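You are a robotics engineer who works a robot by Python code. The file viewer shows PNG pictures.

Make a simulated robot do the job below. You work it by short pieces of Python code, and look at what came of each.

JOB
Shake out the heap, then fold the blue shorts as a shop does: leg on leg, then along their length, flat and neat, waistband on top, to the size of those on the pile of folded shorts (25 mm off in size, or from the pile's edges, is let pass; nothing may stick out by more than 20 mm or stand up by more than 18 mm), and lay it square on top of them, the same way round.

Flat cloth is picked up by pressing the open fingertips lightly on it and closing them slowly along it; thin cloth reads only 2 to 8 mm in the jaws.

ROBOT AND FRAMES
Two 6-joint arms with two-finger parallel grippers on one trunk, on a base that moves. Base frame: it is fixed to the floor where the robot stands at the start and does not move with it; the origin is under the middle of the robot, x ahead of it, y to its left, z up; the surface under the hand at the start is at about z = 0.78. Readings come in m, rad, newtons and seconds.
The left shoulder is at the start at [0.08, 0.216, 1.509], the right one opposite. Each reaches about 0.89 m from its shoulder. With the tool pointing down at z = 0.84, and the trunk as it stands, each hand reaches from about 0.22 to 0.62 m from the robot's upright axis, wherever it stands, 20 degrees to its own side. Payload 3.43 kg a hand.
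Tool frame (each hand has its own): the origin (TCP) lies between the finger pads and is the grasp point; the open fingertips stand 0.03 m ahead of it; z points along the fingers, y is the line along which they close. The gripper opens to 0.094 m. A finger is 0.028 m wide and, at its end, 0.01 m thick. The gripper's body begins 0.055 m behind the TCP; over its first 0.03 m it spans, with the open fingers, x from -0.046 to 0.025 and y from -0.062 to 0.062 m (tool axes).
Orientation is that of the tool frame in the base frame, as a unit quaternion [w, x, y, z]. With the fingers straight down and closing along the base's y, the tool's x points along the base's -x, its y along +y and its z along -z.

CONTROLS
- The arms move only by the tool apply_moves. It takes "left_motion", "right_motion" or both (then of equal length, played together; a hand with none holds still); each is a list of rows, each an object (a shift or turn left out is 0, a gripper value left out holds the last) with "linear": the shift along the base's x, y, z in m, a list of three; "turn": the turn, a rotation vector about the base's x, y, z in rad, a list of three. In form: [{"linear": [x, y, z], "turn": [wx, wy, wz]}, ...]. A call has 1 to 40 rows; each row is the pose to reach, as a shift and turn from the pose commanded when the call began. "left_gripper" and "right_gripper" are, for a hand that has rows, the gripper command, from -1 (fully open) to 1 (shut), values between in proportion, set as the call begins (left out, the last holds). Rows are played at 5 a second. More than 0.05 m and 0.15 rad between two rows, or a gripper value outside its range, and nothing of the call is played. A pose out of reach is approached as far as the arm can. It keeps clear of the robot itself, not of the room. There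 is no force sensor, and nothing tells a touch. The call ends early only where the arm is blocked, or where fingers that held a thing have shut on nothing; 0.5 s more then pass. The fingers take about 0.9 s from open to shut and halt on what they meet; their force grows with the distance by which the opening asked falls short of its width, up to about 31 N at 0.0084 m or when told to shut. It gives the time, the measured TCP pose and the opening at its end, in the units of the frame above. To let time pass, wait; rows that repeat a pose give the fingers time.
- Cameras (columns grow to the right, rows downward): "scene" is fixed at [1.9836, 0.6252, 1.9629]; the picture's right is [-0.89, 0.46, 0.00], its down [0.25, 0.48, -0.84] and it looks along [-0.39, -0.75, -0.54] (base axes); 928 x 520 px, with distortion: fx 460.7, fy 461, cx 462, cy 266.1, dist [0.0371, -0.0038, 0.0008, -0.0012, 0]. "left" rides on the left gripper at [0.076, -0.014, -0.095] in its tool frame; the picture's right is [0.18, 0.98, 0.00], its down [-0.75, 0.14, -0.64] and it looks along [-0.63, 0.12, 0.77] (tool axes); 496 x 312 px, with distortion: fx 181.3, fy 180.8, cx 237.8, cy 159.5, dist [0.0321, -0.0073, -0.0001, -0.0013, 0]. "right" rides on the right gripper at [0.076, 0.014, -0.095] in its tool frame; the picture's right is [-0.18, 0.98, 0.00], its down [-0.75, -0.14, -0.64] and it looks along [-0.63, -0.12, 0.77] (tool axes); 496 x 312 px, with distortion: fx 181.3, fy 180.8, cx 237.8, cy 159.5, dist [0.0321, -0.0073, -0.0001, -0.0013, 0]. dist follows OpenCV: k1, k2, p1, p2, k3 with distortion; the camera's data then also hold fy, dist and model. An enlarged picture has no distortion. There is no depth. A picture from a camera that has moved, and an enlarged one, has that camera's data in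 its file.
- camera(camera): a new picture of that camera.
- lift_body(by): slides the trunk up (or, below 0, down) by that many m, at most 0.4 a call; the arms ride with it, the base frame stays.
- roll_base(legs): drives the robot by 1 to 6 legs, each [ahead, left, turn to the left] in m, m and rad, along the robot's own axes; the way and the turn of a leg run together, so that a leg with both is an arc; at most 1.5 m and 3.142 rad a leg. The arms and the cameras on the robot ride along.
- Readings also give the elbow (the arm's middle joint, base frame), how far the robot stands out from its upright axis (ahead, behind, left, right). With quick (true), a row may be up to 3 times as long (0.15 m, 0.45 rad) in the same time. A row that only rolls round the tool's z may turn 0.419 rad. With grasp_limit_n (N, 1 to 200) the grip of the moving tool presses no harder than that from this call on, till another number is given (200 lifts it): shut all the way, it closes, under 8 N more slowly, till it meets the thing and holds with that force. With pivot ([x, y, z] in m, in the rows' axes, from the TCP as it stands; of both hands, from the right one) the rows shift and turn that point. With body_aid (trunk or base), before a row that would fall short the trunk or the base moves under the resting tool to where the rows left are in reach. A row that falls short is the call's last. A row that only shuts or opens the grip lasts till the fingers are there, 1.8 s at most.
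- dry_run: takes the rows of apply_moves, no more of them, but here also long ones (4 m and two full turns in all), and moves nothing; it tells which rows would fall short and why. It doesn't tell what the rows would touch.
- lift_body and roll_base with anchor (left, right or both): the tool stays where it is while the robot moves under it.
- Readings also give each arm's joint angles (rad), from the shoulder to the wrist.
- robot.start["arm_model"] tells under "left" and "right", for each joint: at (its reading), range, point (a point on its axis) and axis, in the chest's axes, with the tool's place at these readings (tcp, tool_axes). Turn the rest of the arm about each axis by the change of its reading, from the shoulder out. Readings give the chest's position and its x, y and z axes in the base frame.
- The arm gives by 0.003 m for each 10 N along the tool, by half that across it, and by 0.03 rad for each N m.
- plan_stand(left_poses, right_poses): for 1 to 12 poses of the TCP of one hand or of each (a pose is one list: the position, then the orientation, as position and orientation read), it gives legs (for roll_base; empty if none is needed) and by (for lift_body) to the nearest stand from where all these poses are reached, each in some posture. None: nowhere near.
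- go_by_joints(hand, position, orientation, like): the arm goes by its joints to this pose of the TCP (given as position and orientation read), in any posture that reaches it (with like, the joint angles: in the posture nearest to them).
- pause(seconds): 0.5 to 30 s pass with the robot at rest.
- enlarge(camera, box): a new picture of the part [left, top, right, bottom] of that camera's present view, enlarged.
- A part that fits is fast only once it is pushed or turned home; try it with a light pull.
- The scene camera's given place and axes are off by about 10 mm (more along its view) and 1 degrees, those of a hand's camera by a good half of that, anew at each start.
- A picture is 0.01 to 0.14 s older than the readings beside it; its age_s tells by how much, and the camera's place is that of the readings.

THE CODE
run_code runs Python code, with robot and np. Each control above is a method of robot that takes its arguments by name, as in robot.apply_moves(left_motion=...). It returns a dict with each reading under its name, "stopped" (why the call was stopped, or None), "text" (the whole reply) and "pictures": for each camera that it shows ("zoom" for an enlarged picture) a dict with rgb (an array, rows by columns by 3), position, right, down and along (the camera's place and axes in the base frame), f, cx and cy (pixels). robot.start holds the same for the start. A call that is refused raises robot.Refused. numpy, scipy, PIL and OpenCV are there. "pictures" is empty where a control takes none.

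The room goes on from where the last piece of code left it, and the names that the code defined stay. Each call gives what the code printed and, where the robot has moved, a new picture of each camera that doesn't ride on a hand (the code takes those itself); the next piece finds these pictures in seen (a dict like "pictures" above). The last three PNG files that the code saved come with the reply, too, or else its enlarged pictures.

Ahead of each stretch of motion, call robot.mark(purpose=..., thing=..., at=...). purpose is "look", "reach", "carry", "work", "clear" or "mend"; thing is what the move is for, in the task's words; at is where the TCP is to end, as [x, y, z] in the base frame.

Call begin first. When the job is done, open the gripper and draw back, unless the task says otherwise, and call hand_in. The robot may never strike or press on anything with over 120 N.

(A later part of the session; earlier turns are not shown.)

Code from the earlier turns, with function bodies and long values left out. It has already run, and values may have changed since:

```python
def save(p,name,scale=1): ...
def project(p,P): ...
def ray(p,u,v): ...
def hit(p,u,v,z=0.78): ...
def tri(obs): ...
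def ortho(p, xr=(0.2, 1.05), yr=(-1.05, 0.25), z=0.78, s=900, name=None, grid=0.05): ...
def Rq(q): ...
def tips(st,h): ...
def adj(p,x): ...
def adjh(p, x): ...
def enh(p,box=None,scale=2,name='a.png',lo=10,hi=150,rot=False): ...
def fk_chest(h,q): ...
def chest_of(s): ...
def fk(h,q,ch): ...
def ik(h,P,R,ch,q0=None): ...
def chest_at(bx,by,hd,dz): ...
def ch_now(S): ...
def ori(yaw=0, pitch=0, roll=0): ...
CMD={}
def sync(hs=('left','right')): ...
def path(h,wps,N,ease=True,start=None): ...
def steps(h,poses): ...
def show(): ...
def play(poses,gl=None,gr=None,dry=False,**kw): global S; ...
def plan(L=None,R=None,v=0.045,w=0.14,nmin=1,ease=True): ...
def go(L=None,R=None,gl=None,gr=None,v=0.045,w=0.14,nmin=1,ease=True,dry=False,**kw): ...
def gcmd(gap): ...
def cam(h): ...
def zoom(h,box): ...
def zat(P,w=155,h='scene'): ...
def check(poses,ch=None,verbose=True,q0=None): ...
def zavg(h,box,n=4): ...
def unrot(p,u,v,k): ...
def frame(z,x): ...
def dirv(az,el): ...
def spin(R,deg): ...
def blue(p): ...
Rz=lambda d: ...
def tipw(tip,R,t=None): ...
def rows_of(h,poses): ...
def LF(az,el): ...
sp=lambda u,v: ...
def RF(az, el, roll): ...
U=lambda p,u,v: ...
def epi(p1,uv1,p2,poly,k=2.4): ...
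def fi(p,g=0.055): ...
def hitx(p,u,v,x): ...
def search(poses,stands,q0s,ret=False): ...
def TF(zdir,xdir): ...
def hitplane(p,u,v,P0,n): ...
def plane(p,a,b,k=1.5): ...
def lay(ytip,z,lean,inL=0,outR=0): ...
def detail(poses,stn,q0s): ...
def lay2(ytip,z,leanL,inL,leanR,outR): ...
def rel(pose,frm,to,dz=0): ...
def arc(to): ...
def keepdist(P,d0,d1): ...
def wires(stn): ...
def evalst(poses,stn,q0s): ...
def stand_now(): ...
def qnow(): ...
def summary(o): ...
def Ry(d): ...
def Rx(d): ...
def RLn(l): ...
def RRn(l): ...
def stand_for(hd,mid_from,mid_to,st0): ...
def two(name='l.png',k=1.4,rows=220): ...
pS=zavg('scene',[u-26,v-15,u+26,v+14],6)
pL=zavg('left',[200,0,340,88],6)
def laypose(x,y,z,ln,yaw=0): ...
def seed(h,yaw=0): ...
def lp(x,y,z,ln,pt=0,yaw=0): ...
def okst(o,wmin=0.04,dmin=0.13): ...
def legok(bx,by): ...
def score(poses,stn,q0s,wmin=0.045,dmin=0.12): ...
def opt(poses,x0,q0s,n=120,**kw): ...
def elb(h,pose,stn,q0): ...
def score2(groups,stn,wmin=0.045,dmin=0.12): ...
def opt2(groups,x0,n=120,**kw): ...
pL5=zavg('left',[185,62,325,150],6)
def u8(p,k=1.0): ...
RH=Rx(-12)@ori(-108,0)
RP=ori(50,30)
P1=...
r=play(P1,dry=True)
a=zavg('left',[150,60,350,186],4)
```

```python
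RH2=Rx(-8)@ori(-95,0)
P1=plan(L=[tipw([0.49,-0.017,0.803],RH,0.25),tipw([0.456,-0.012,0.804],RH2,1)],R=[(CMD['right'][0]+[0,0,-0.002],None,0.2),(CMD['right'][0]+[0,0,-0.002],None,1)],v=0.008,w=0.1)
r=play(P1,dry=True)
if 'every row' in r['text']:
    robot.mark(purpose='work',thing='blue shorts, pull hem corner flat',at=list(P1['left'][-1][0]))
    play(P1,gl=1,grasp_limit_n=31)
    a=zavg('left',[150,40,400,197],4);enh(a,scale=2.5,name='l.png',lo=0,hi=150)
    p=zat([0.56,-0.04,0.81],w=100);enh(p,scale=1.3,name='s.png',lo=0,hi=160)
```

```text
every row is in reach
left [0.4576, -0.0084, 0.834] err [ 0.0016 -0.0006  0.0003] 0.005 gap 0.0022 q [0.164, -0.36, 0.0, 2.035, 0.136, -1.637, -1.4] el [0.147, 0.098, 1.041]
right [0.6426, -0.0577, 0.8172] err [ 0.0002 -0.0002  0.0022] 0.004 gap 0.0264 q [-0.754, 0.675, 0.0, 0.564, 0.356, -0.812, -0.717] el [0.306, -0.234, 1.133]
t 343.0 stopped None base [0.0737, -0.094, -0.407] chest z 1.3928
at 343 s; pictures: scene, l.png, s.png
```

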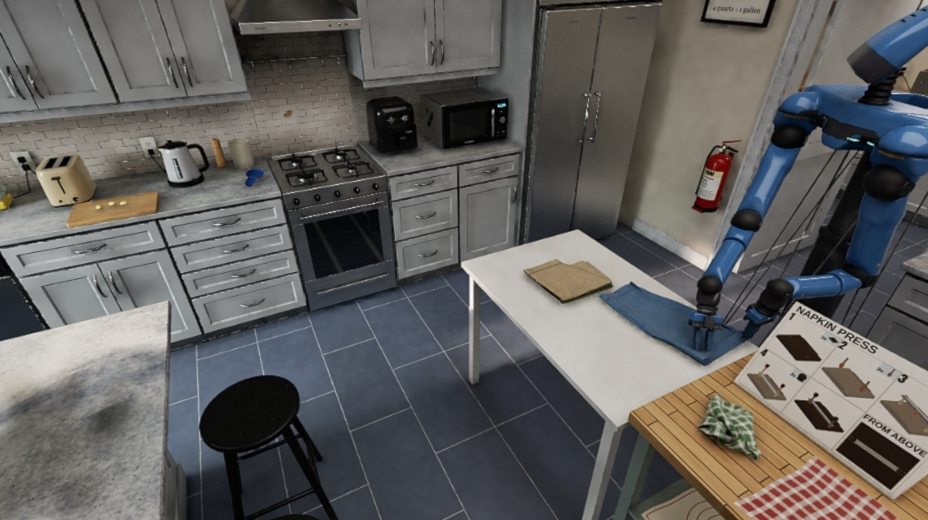

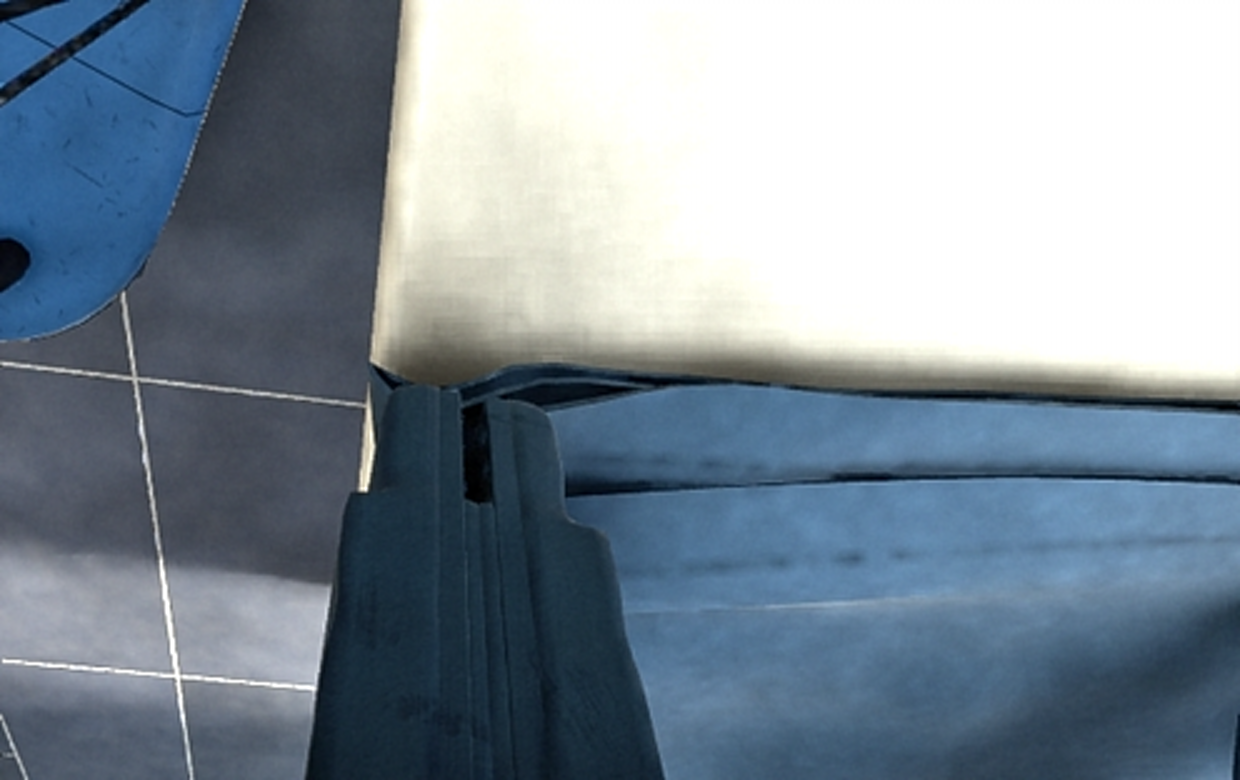

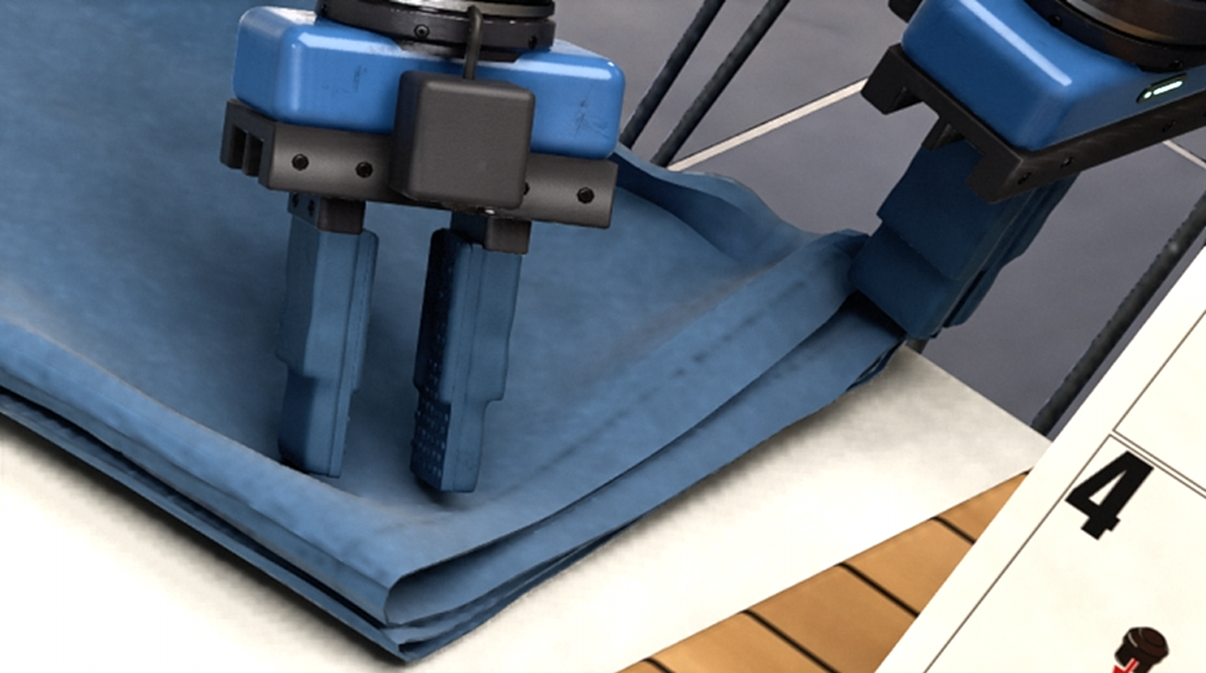

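```python
robot.mark(purpose='clear',thing='blue shorts, hem corner',at=[0.46,0.03,0.87])
go(L=[tipw([0.460,-0.006,0.802],RH2)],nmin=2)
P1=plan(L=[tipw([0.459,-0.006,0.802],RH2,0.4),tipw([0.458,0.018,0.808],RH2,0.72),tipw([0.463,0.02,0.84],RH2,1)],R=[(CMD['right'][0],None,0.7),(CMD['right'][0]+[0,-0.004,0.03],None,1)],nmin=10,ease=False)
r=play(P1,dry=True)
if 'every row' in r['text']:
    play(P1,gl=gcmd(0.017))
    cL5=cam('left');enh(cL5,scale=2.5,name='l.png',lo=0,hi=200)
    p=zat([0.56,-0.04,0.81],w=100);enh(p,scale=1.3,name='s.png',lo=0,hi=160)
    cR5=cam('right');enh(cR5,scale=2.5,name='r.png',lo=0,hi=200)
```

```text
left [0.4602, -0.0023, 0.8318] err [ 0.0002 -0.0005  0.0001] 0.002 gap 0.0019 q [0.194, -0.356, 0.0, 2.025, 0.138, -1.639, -1.431] el [0.148, 0.095, 1.04]
right [0.6429, -0.0577, 0.8172] err [ 0.0005 -0.0002  0.0022] 0.004 gap 0.0264 q [-0.754, 0.675, 0.0, 0.564, 0.356, -0.812, -0.717] el [0.307, -0.234, 1.133]
t 343.7 stopped None base [0.0737, -0.094, -0.407] chest z 1.3928
every row is in reach
left [0.4639, 0.0238, 0.8694] err [ 0.0009 -0.0004 -0.0003] 0.001 gap 0.017 q [0.309, -0.354, 0.0, 2.143, 0.143, -1.772, -1.527] el [0.147, 0.084, 1.04]
right [0.6425, -0.0621, 0.8452] err [ 0.0001 -0.0006  0.0002] 0.004 gap 0.026 q [-0.749, 0.6, 0.0, 0.798, 0.314, -0.962, -0.656] el [0.288, -0.242, 1.115]
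t 346.6 stopped None base [0.0737, -0.094, -0.407] chest z 1.3928
at 347 s; pictures: scene, l.png, s.png, r.png
```

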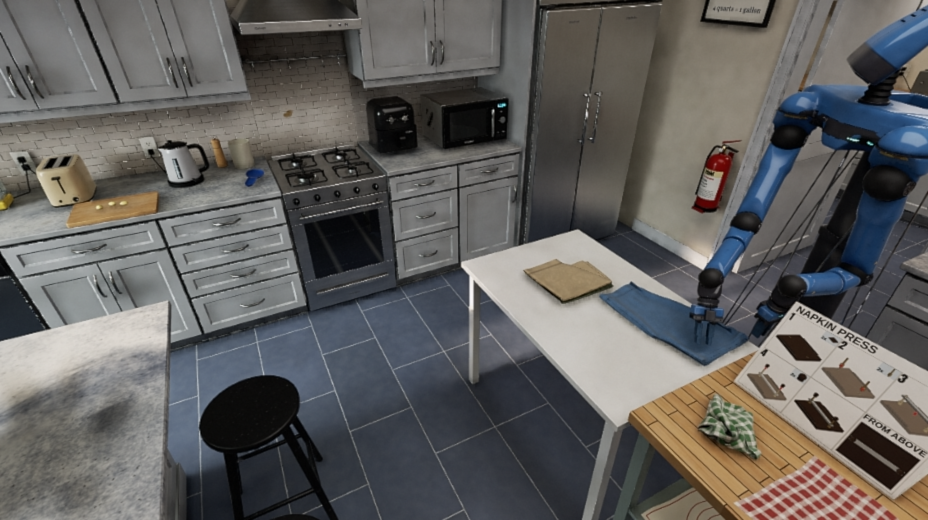

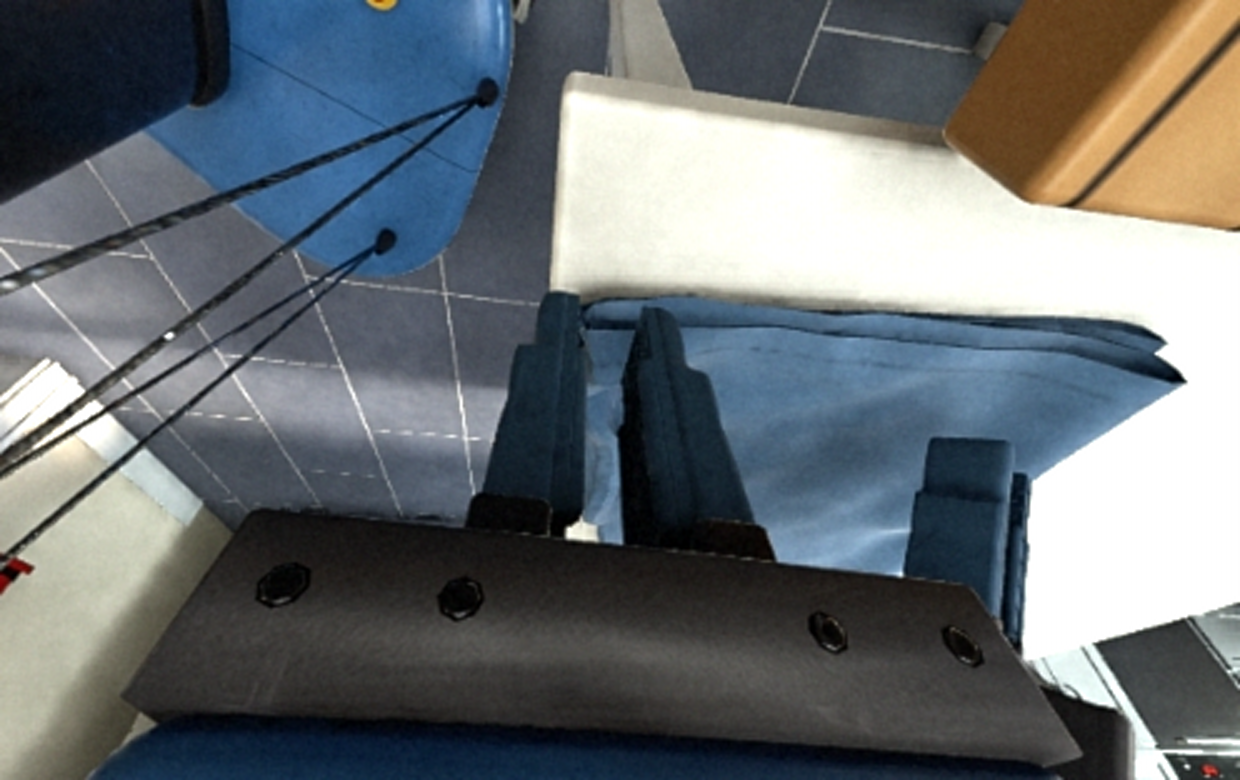

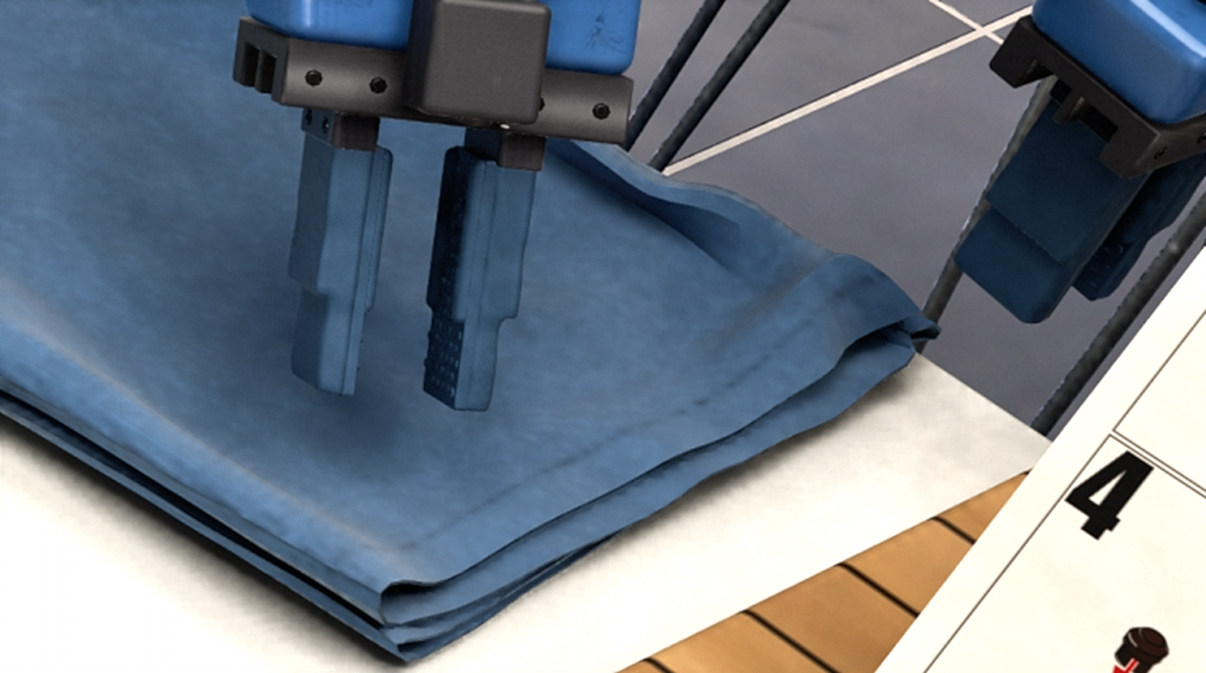

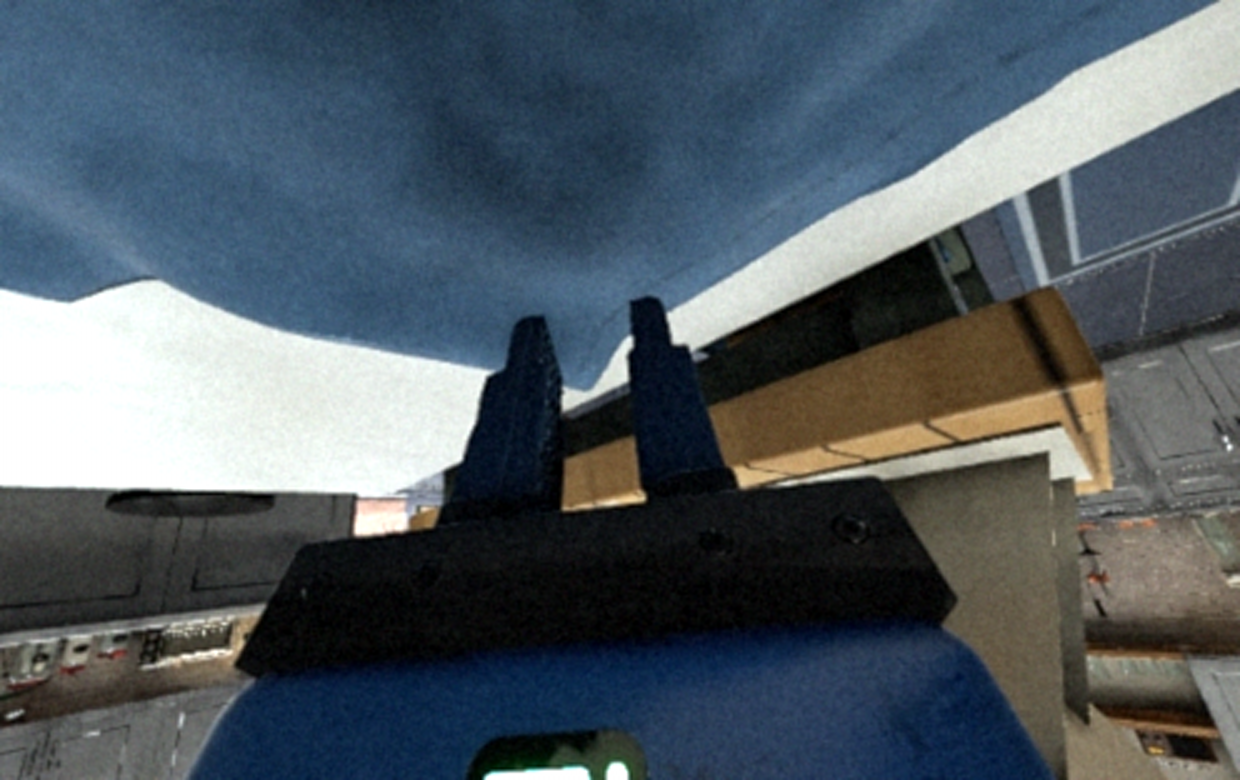

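```python
print('inseam corner top',tri([(p,385/1.3,590/1.3),(cL5,1183/2.5,378/2.5)]))
R0=ori(0,0)
P1=plan(L=[([0.485,0.005,0.885],Rx(-5)@ori(-80,4),0.25),([0.58,-0.06,0.895],ori(-40,6),0.6),([0.733,-0.19,0.885],R0,1)],
        R=[([0.59,-0.13,0.875],ori(30,20),0.25),([0.515,-0.19,0.885],ori(8,6),0.6),([0.497,-0.19,0.885],R0,1)],v=0.04,w=0.14)
check(P1);o=evalst(P1,stand_now(),qnow());print(summary(o),np.round(o['d'],2))
r=play(P1,dry=True)
```

```text
inseam corner top (array([ 0.71345025, -0.00093683,  0.81288449]), [np.float64(3.061168982977096e-05), np.float64(3.0611689829646715e-05)])
left N 18 err 0.0000 margin 0.19 dq 0.17 qmin [-0.08 -0.34  0.    0.94 -0.   -1.82 -1.5 ] qmax [ 0.32  0.64  0.    2.15  0.16 -1.58  0.48] elbow zmin 1.03
right N 18 err 0.0000 margin 0.21 dq 0.11 qmin [-0.75  0.27  0.    0.87 -0.02 -1.8  -0.58] qmax [-0.7   0.57  0.    1.54  0.27 -1.01  0.3 ] elbow zmin 1.05
{'e': 0.0, 'm': 0.19, 'w': 0.072, 'z': 1.03, 'd': 0.11} [0.19 0.19 0.19 0.18 0.17 0.16 0.16 0.15 0.15 0.15 0.15 0.15 0.14 0.13
 0.12 0.12 0.11 0.11]
every row is in reach
at 347 s; pictures: scene
```

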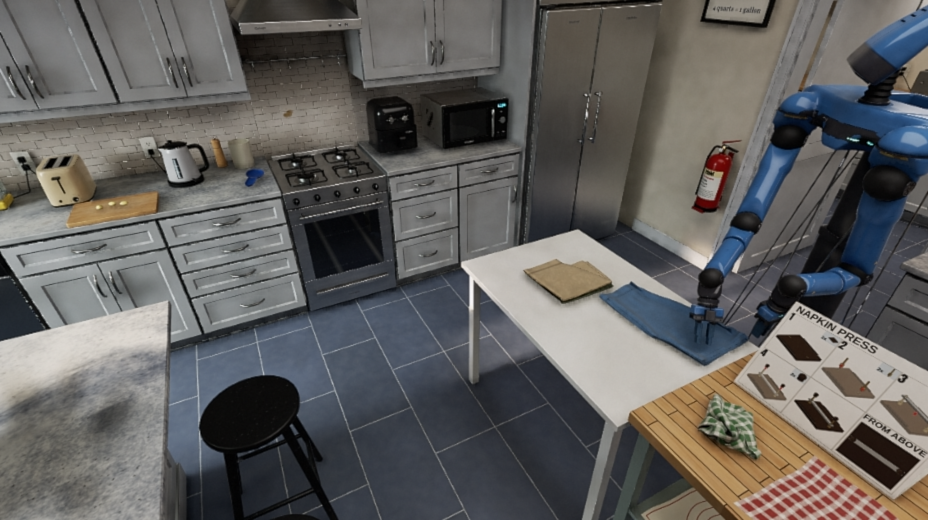

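```python
P1=plan(L=[([0.485,0.005,0.885],Rx(-5)@ori(-80,4),0.22),([0.60,-0.035,0.89],ori(-35,5),0.55),([0.708,-0.03,0.865],R0,0.82),([0.712,-0.03,0.825],R0,1)],
        R=[([0.59,-0.13,0.875],ori(30,20),0.25),([0.515,-0.19,0.885],ori(8,6),0.6),([0.497,-0.19,0.885],R0,1)],v=0.04,w=0.14)
check(P1);o=evalst(P1,stand_now(),qnow());print(summary(o))
r=play(P1,dry=True)
if 'every row' in r['text']:
    robot.mark(purpose='work',thing='blue shorts, press inseams flat',at=[0.712,-0.03,0.811])
    play(P1,gl=gcmd(0.035),gr=gcmd(0.05))
    go(L=[([0.712,-0.03,0.810],None)],v=0.006)
    p=zat([0.69,-0.07,0.80],w=100);enh(p,scale=1.3,name='s.png',lo=0,hi=160)
    cR5=cam('right');enh(cR5,scale=2.5,name='r.png',lo=0,hi=200)
```

```text
left N 22 err 0.0000 margin 0.18 dq 0.15 qmin [ 0.14 -0.34  0.    1.17 -0.   -1.82 -1.5 ] qmax [ 0.32  0.39  0.    2.15  0.16 -1.56  0.21] elbow zmin 1.03
right N 22 err 0.0000 margin 0.21 dq 0.09 qmin [-0.75  0.27  0.    0.85 -0.02 -1.8  -0.6 ] qmax [-0.7   0.58  0.    1.54  0.28 -1.    0.3 ] elbow zmin 1.05
{'e': 0.0, 'm': 0.18, 'w': 0.072, 'z': 1.03, 'd': 0.14}
every row is in reach
left [0.7132, -0.0306, 0.825] err [ 0.0012 -0.0006  0.    ] 0.006 gap 0.035 q [0.188, 0.384, 0.0, 1.176, -0.005, -1.562, 0.222] el [0.404, 0.038, 1.071]
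right [0.4976, -0.1902, 0.8851] err [ 0.0006 -0.0002  0.0001] 0.007 gap 0.0502 q [-0.705, 0.271, 0.0, 1.532, -0.005, -1.801, 0.29] el [0.193, -0.282, 1.054]
t 351.4 stopped None base [0.0737, -0.094, -0.407] chest z 1.3928
left [0.7127, -0.031, 0.8145] err [ 0.0007 -0.001   0.0045] 0.004 gap 0.035 q [0.187, 0.393, 0.0, 1.126, -0.003, -1.518, 0.222] el [0.406, 0.037, 1.072]
right [0.4963, -0.1902, 0.8858] err [-0.0007 -0.0002  0.0008] 0.009 gap 0.0502 q [-0.705, 0.271, 0.0, 1.531, -0.005, -1.799, 0.29] el [0.193, -0.282, 1.054]
t 352.5 stopped None base [0.0736, -0.094, -0.407] chest z 1.393
at 352 s; pictures: scene, s.png, r.png
```

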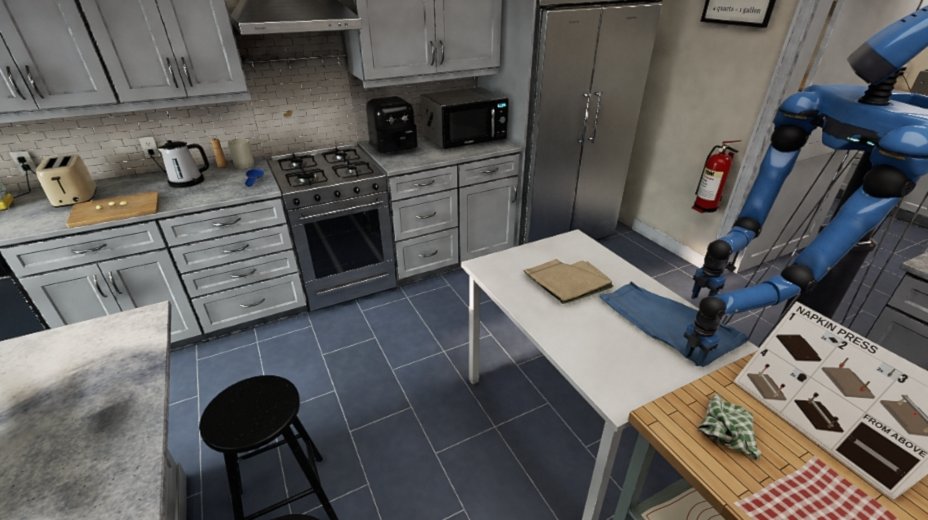

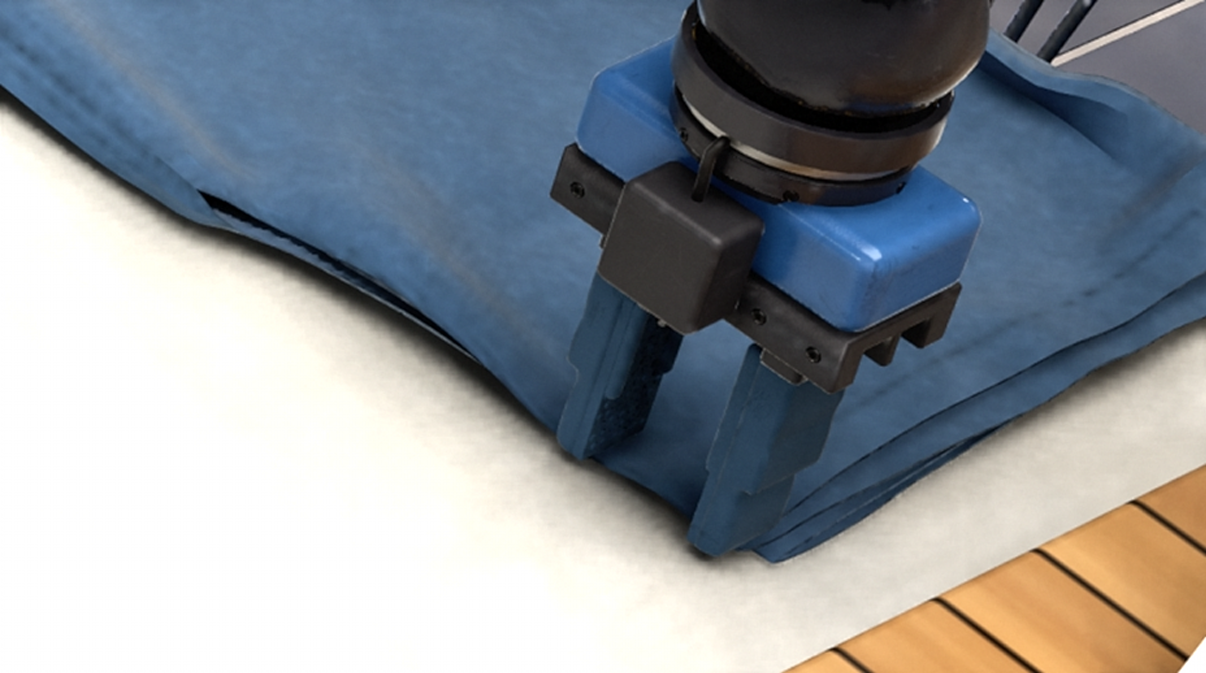

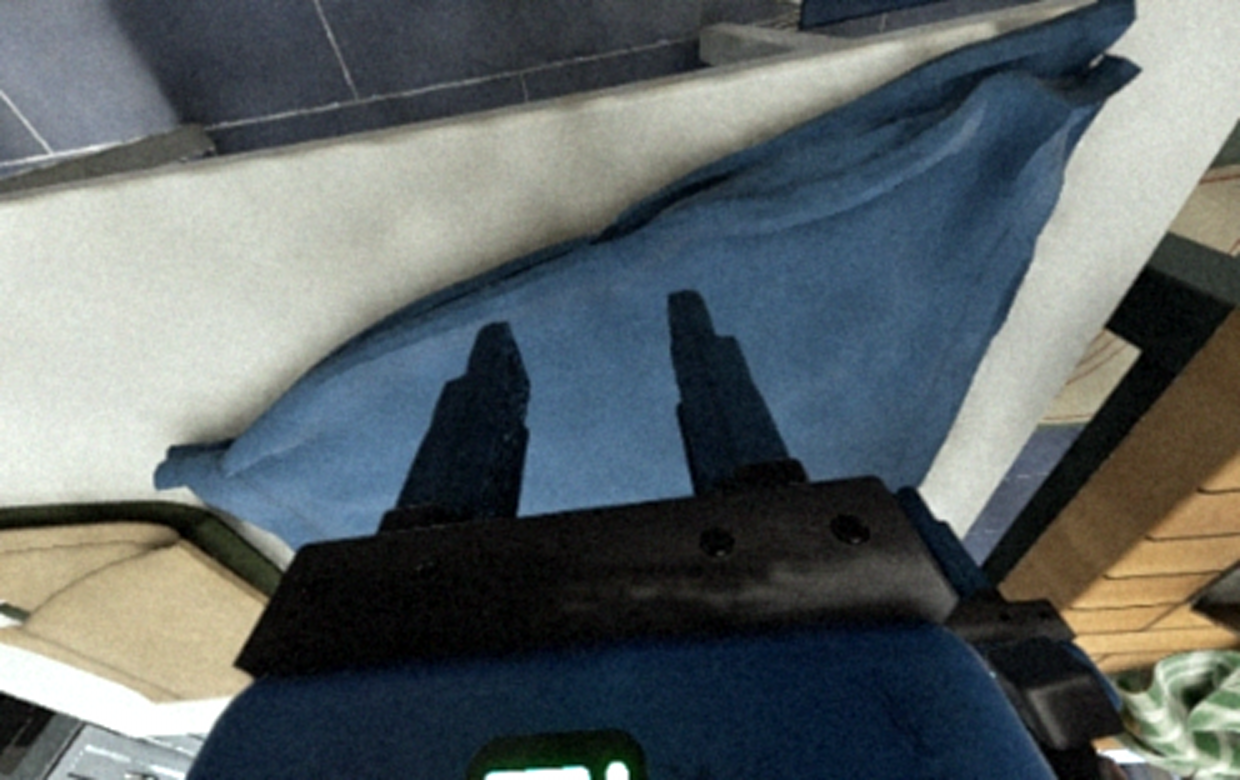

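```python
robot.mark(purpose='work',thing='blue shorts, press inseams flat',at=[0.72,-0.11,0.85])
go(L=[([0.712,-0.034,0.843],None),([0.72,-0.11,0.85],None)],v=0.025)
p=zat([0.69,-0.07,0.80],w=100);enh(p,scale=1.3,name='s.png',lo=0,hi=160)
cL5=cam('left');enh(cL5,scale=2.5,name='l.png',lo=0,hi=200)
```

```text
left [0.7209, -0.1107, 0.8497] err [ 0.0009 -0.0007 -0.0003] 0.006 gap 0.035 q [0.04, 0.48, 0.0, 1.101, -0.005, -1.583, 0.37] el [0.424, 0.003, 1.089]
right [0.497, -0.1902, 0.8849] err [ 0.     -0.0002 -0.0001] 0.008 gap 0.0502 q [-0.705, 0.269, 0.0, 1.532, -0.005, -1.799, 0.29] el [0.192, -0.282, 1.053]
t 354.5 stopped None base [0.0737, -0.094, -0.407] chest z 1.3928
at 354 s; pictures: scene, s.png, l.png
```

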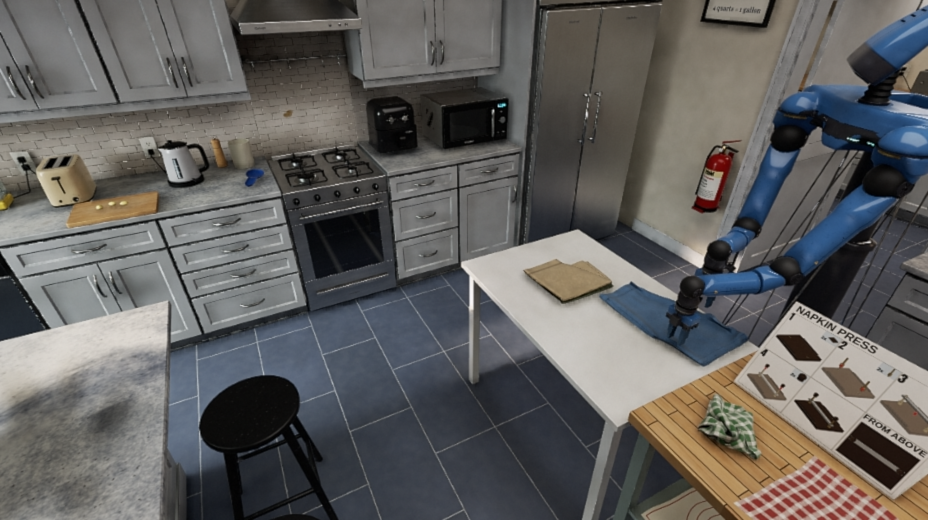

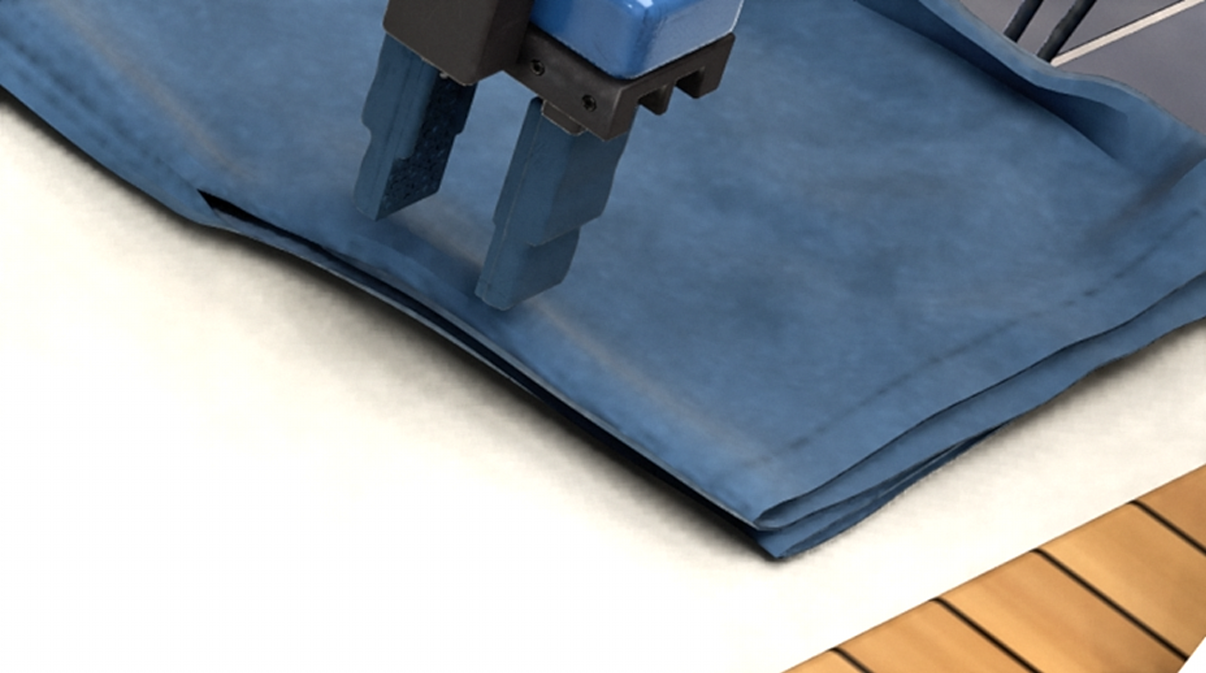

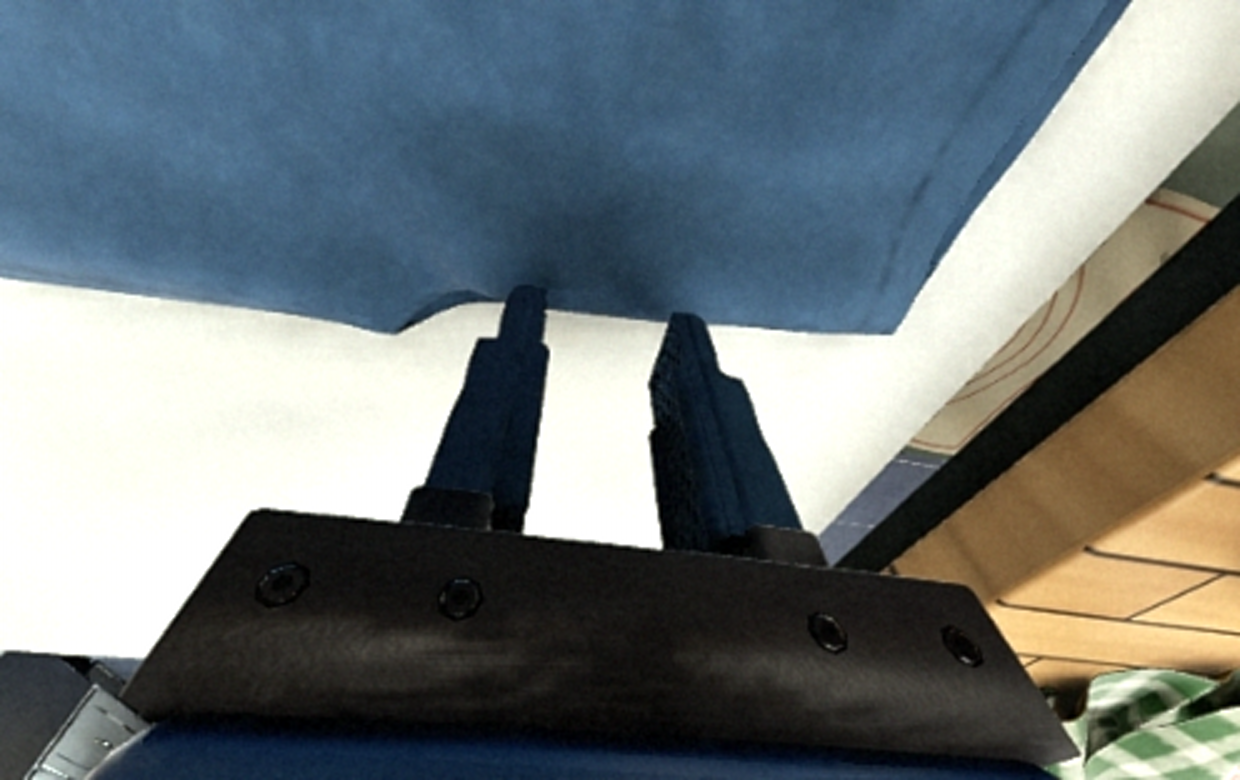

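```python
print('inseam corner top',tri([(p,757/1.3,522/1.3),(cL5,893/2.5,333/2.5)]))
print('crotch',tri([(p,200/1.3,192/1.3),(cL5,398/2.5,333/2.5)]))
cR5=cam('right')
a=zavg('right',[220,0,470,157],6);enh(a,scale=2.5,name='r.png',lo=0,hi=130);pRr=a
ortho(u8(cR5,1.5),xr=(0.42,0.62),yr=(-0.5,0.03),z=0.792,s=2300,name='o.png',grid=0.02)
p2=zat([0.66,-0.36,0.80],w=100);enh(p2,scale=1.3,name='s.png',lo=0,hi=160)
```

```text
inseam corner top (array([7.14449551e-01, 7.02131994e-04, 7.98389365e-01]), [np.float64(0.0012590741997465305), np.float64(0.0012590741997464024)])
crotch (array([ 0.74668909, -0.178621  ,  0.79886428]), [np.float64(0.0010050968466345375), np.float64(0.0010050968466345641)])
at 354 s; pictures: r.png, o.png, s.png
```

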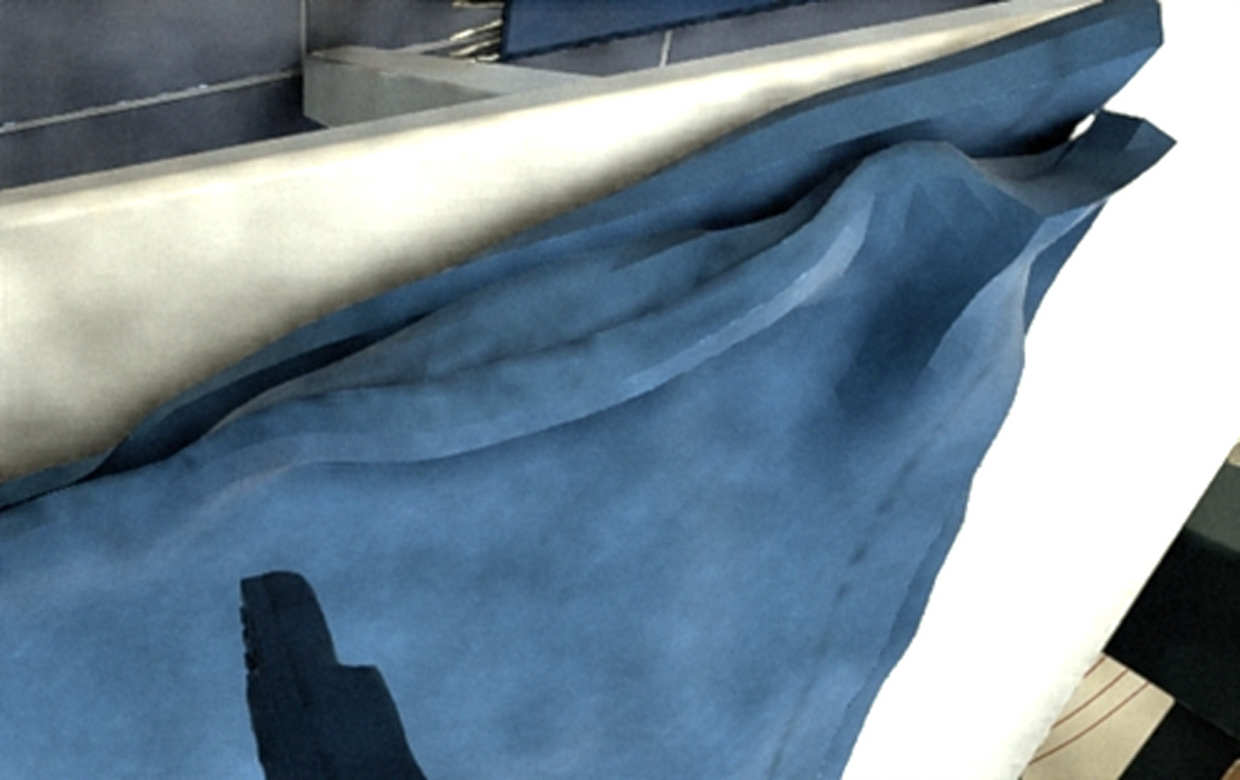

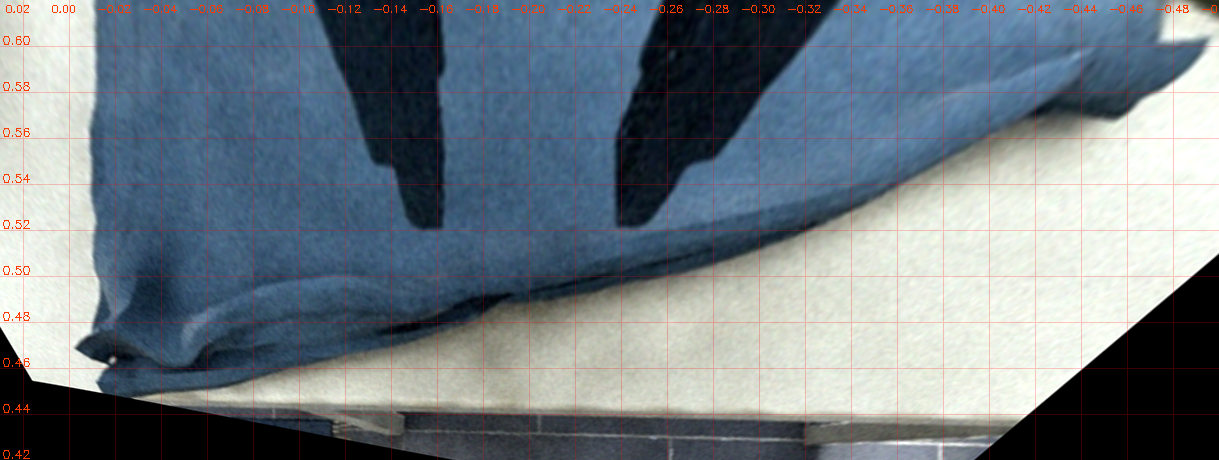

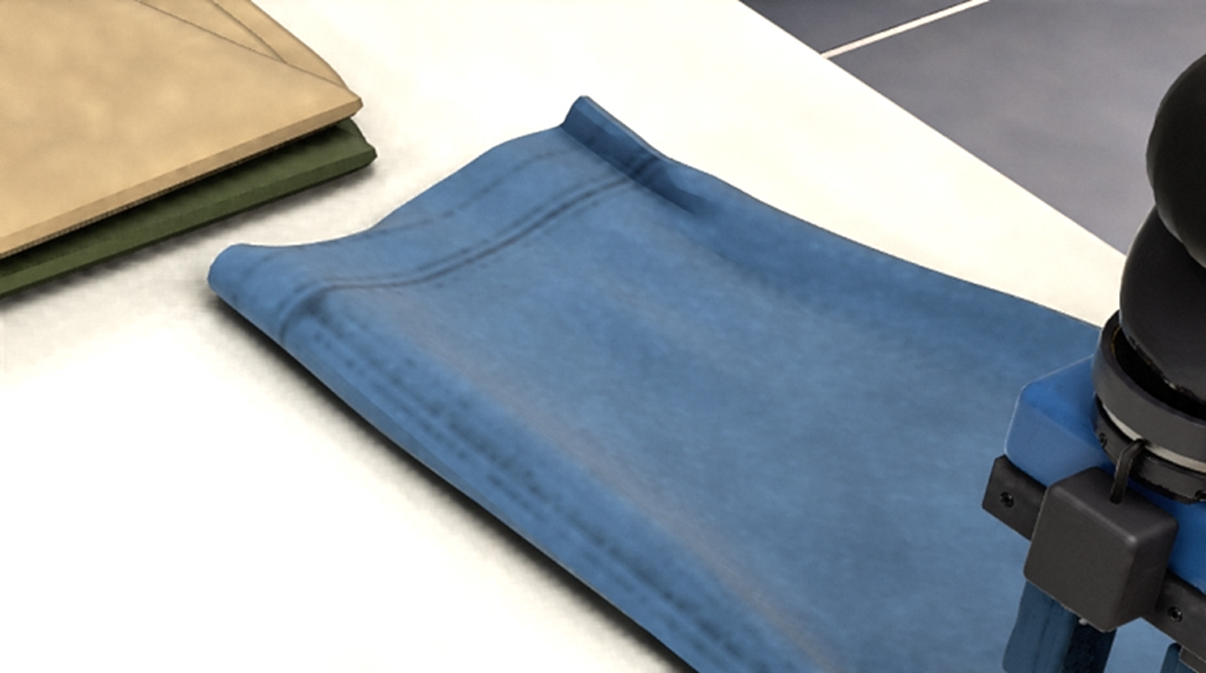

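```python
P1=plan(L=[([0.717,-0.112,0.822],R0,0.35),([0.717,-0.112,0.8105],R0,0.6),([0.717,-0.112,0.8105],R0,1)],
        R=[([0.515,-0.13,0.855],R0,0.3),([0.512,-0.112,0.826],R0,0.55),([0.488,-0.112,0.822],R0,0.82),([0.478,-0.112,0.8115],R0,1)],v=0.03,nmin=12,ease=False)
o=evalst(P1,stand_now(),qnow());print(summary(o))
r=play(P1,dry=True)
if 'every row' in r['text']:
    robot.mark(purpose='work',thing='blue shorts, press inseam and outer rim flat',at=[0.478,-0.112,0.8115])
    play(P1)
    a=zavg('right',[120,60,420,249],4);enh(a,scale=2.5,name='r.png',lo=0,hi=130)
```

```text
{'e': 0.0, 'm': 0.25, 'w': 0.047, 'z': 1.06, 'd': 0.08}
right hand would fall short: row 6, 7, 8, 9, 10 (row 6: the arm would meet the other arm; short by 0.01 m and 0.0 rad; another posture of the arm reaches the last pose; with body_aid the robot looks for a place from which the rows are in reach)
at 354 s; pictures: scene
```

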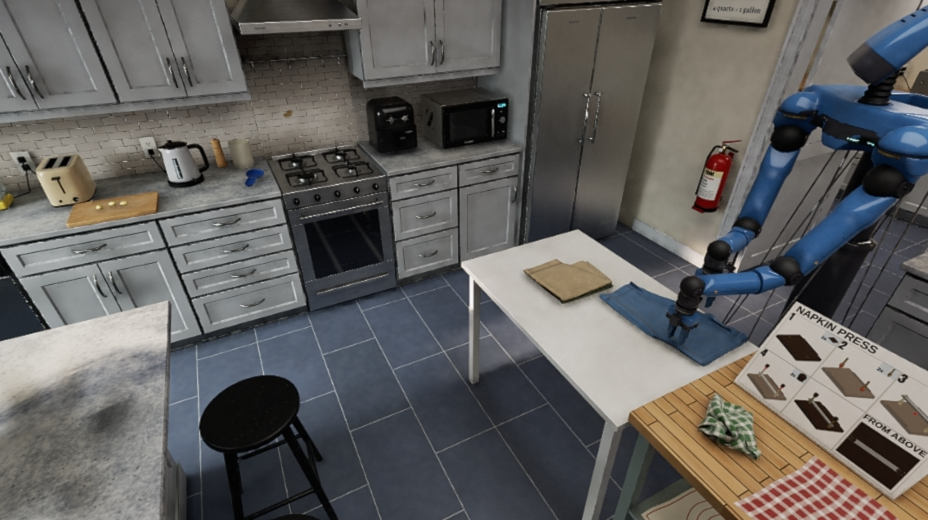

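```python
for sx,pt in((12,8),(16,10),(20,12)):
    RS=Rx(sx)@Ry(pt)@ori(0,0)
    P1=plan(L=[([0.717,-0.112,0.822],R0,0.35),([0.717,-0.112,0.8105],R0,0.6),([0.717,-0.112,0.8105],R0,1)],
        R=[tipw([0.52,-0.125,0.826],RS,0.33),tipw([0.518,-0.103,0.80],RS,0.55),tipw([0.495,-0.103,0.796],RS,0.8),tipw([0.484,-0.103,0.7865],RS,1)],v=0.03,nmin=13,ease=False)
    o=evalst(P1,stand_now(),qnow());print(summary(o))
    r=play(P1,dry=True)
    if 'every row' in r['text']:
        robot.mark(purpose='work',thing='blue shorts, press inseam and outer rim flat',at=list(P1['right'][-1][0]))
        play(P1,gr=gcmd(0.012))
        a=zavg('right',[120,60,420,249],4);enh(a,scale=2.5,name='r.png',lo=0,hi=130)
        break
```

```text
{'e': 0.0, 'm': 0.27, 'w': 0.056, 'z': 1.04, 'd': 0.13}
every row is in reach
left [0.7179, -0.1129, 0.8147] err [ 0.0009 -0.0009  0.0042] 0.004 gap 0.035 q [0.035, 0.497, 0.0, 0.958, -0.002, -1.459, 0.374] el [0.429, 0.0, 1.092]
right [0.4814, -0.1096, 0.8185] err [ 0.0016 -0.0004  0.0029] 0.007 gap 0.0121 q [-0.82, 0.183, 0.0, 1.419, 0.136, -1.386, 0.412] el [0.1601, -0.28, 1.044]
t 357.3 stopped None base [0.0738, -0.094, -0.407] chest z 1.3929
at 357 s; pictures: scene, r.png
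```

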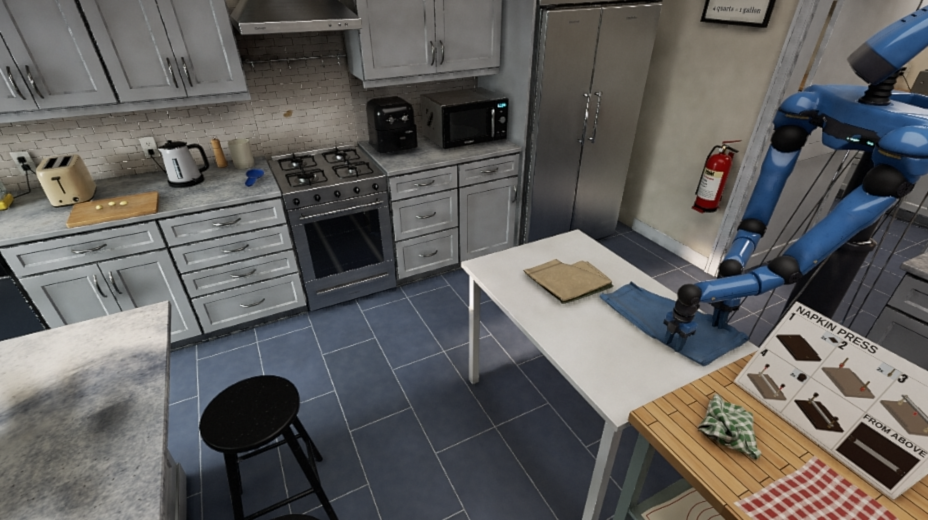

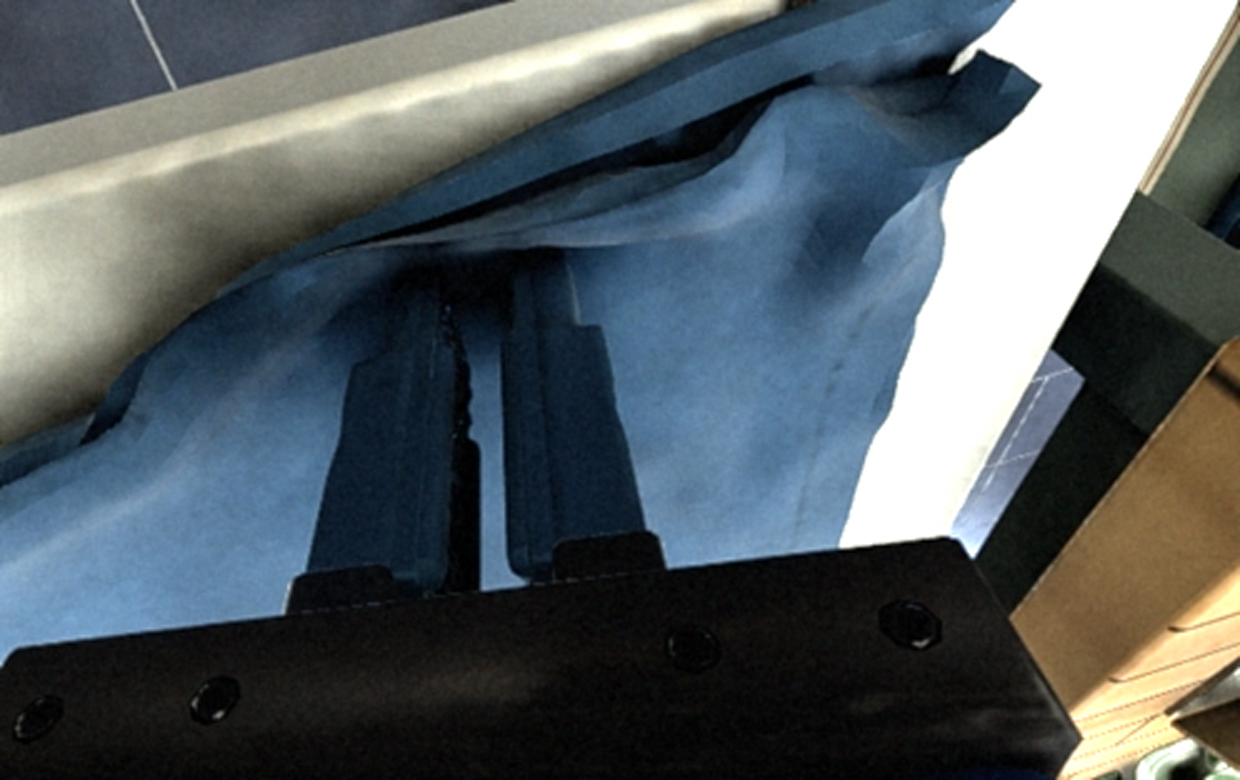

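```python
P1=plan(R=[tipw([0.484,-0.103,0.80],RS,0.3),tipw([0.472,-0.101,0.80],RS,0.6),tipw([0.466,-0.10,0.785],RS,1)],v=0.03,nmin=7,ease=False)
r=play(P1,dry=True)
if 'every row' in r['text']:
    robot.mark(purpose='work',thing='blue shorts, press outer rim flat',at=list(P1['right'][-1][0]))
    play(P1)
    a=zavg('right',[120,60,420,249],4);enh(a,scale=2.5,name='r.png',lo=0,hi=130)
```

```text
every row is in reach
left [0.7178, -0.1129, 0.8147] err [ 0.0008 -0.0009  0.0042] 0.004 gap 0.035 q [0.035, 0.497, 0.0, 0.958, -0.003, -1.457, 0.374] el [0.429, 0.0, 1.092]
right [0.4618, -0.1065, 0.8168] err [-0.     -0.0003  0.0027] 0.004 gap 0.0121 q [-0.845, 0.14, 0.0, 1.471, 0.131, -1.393, 0.44] el [0.145, -0.284, 1.039]
t 359.0 stopped None base [0.0737, -0.094, -0.407] chest z 1.393
at 359 s; pictures: scene, r.png
```

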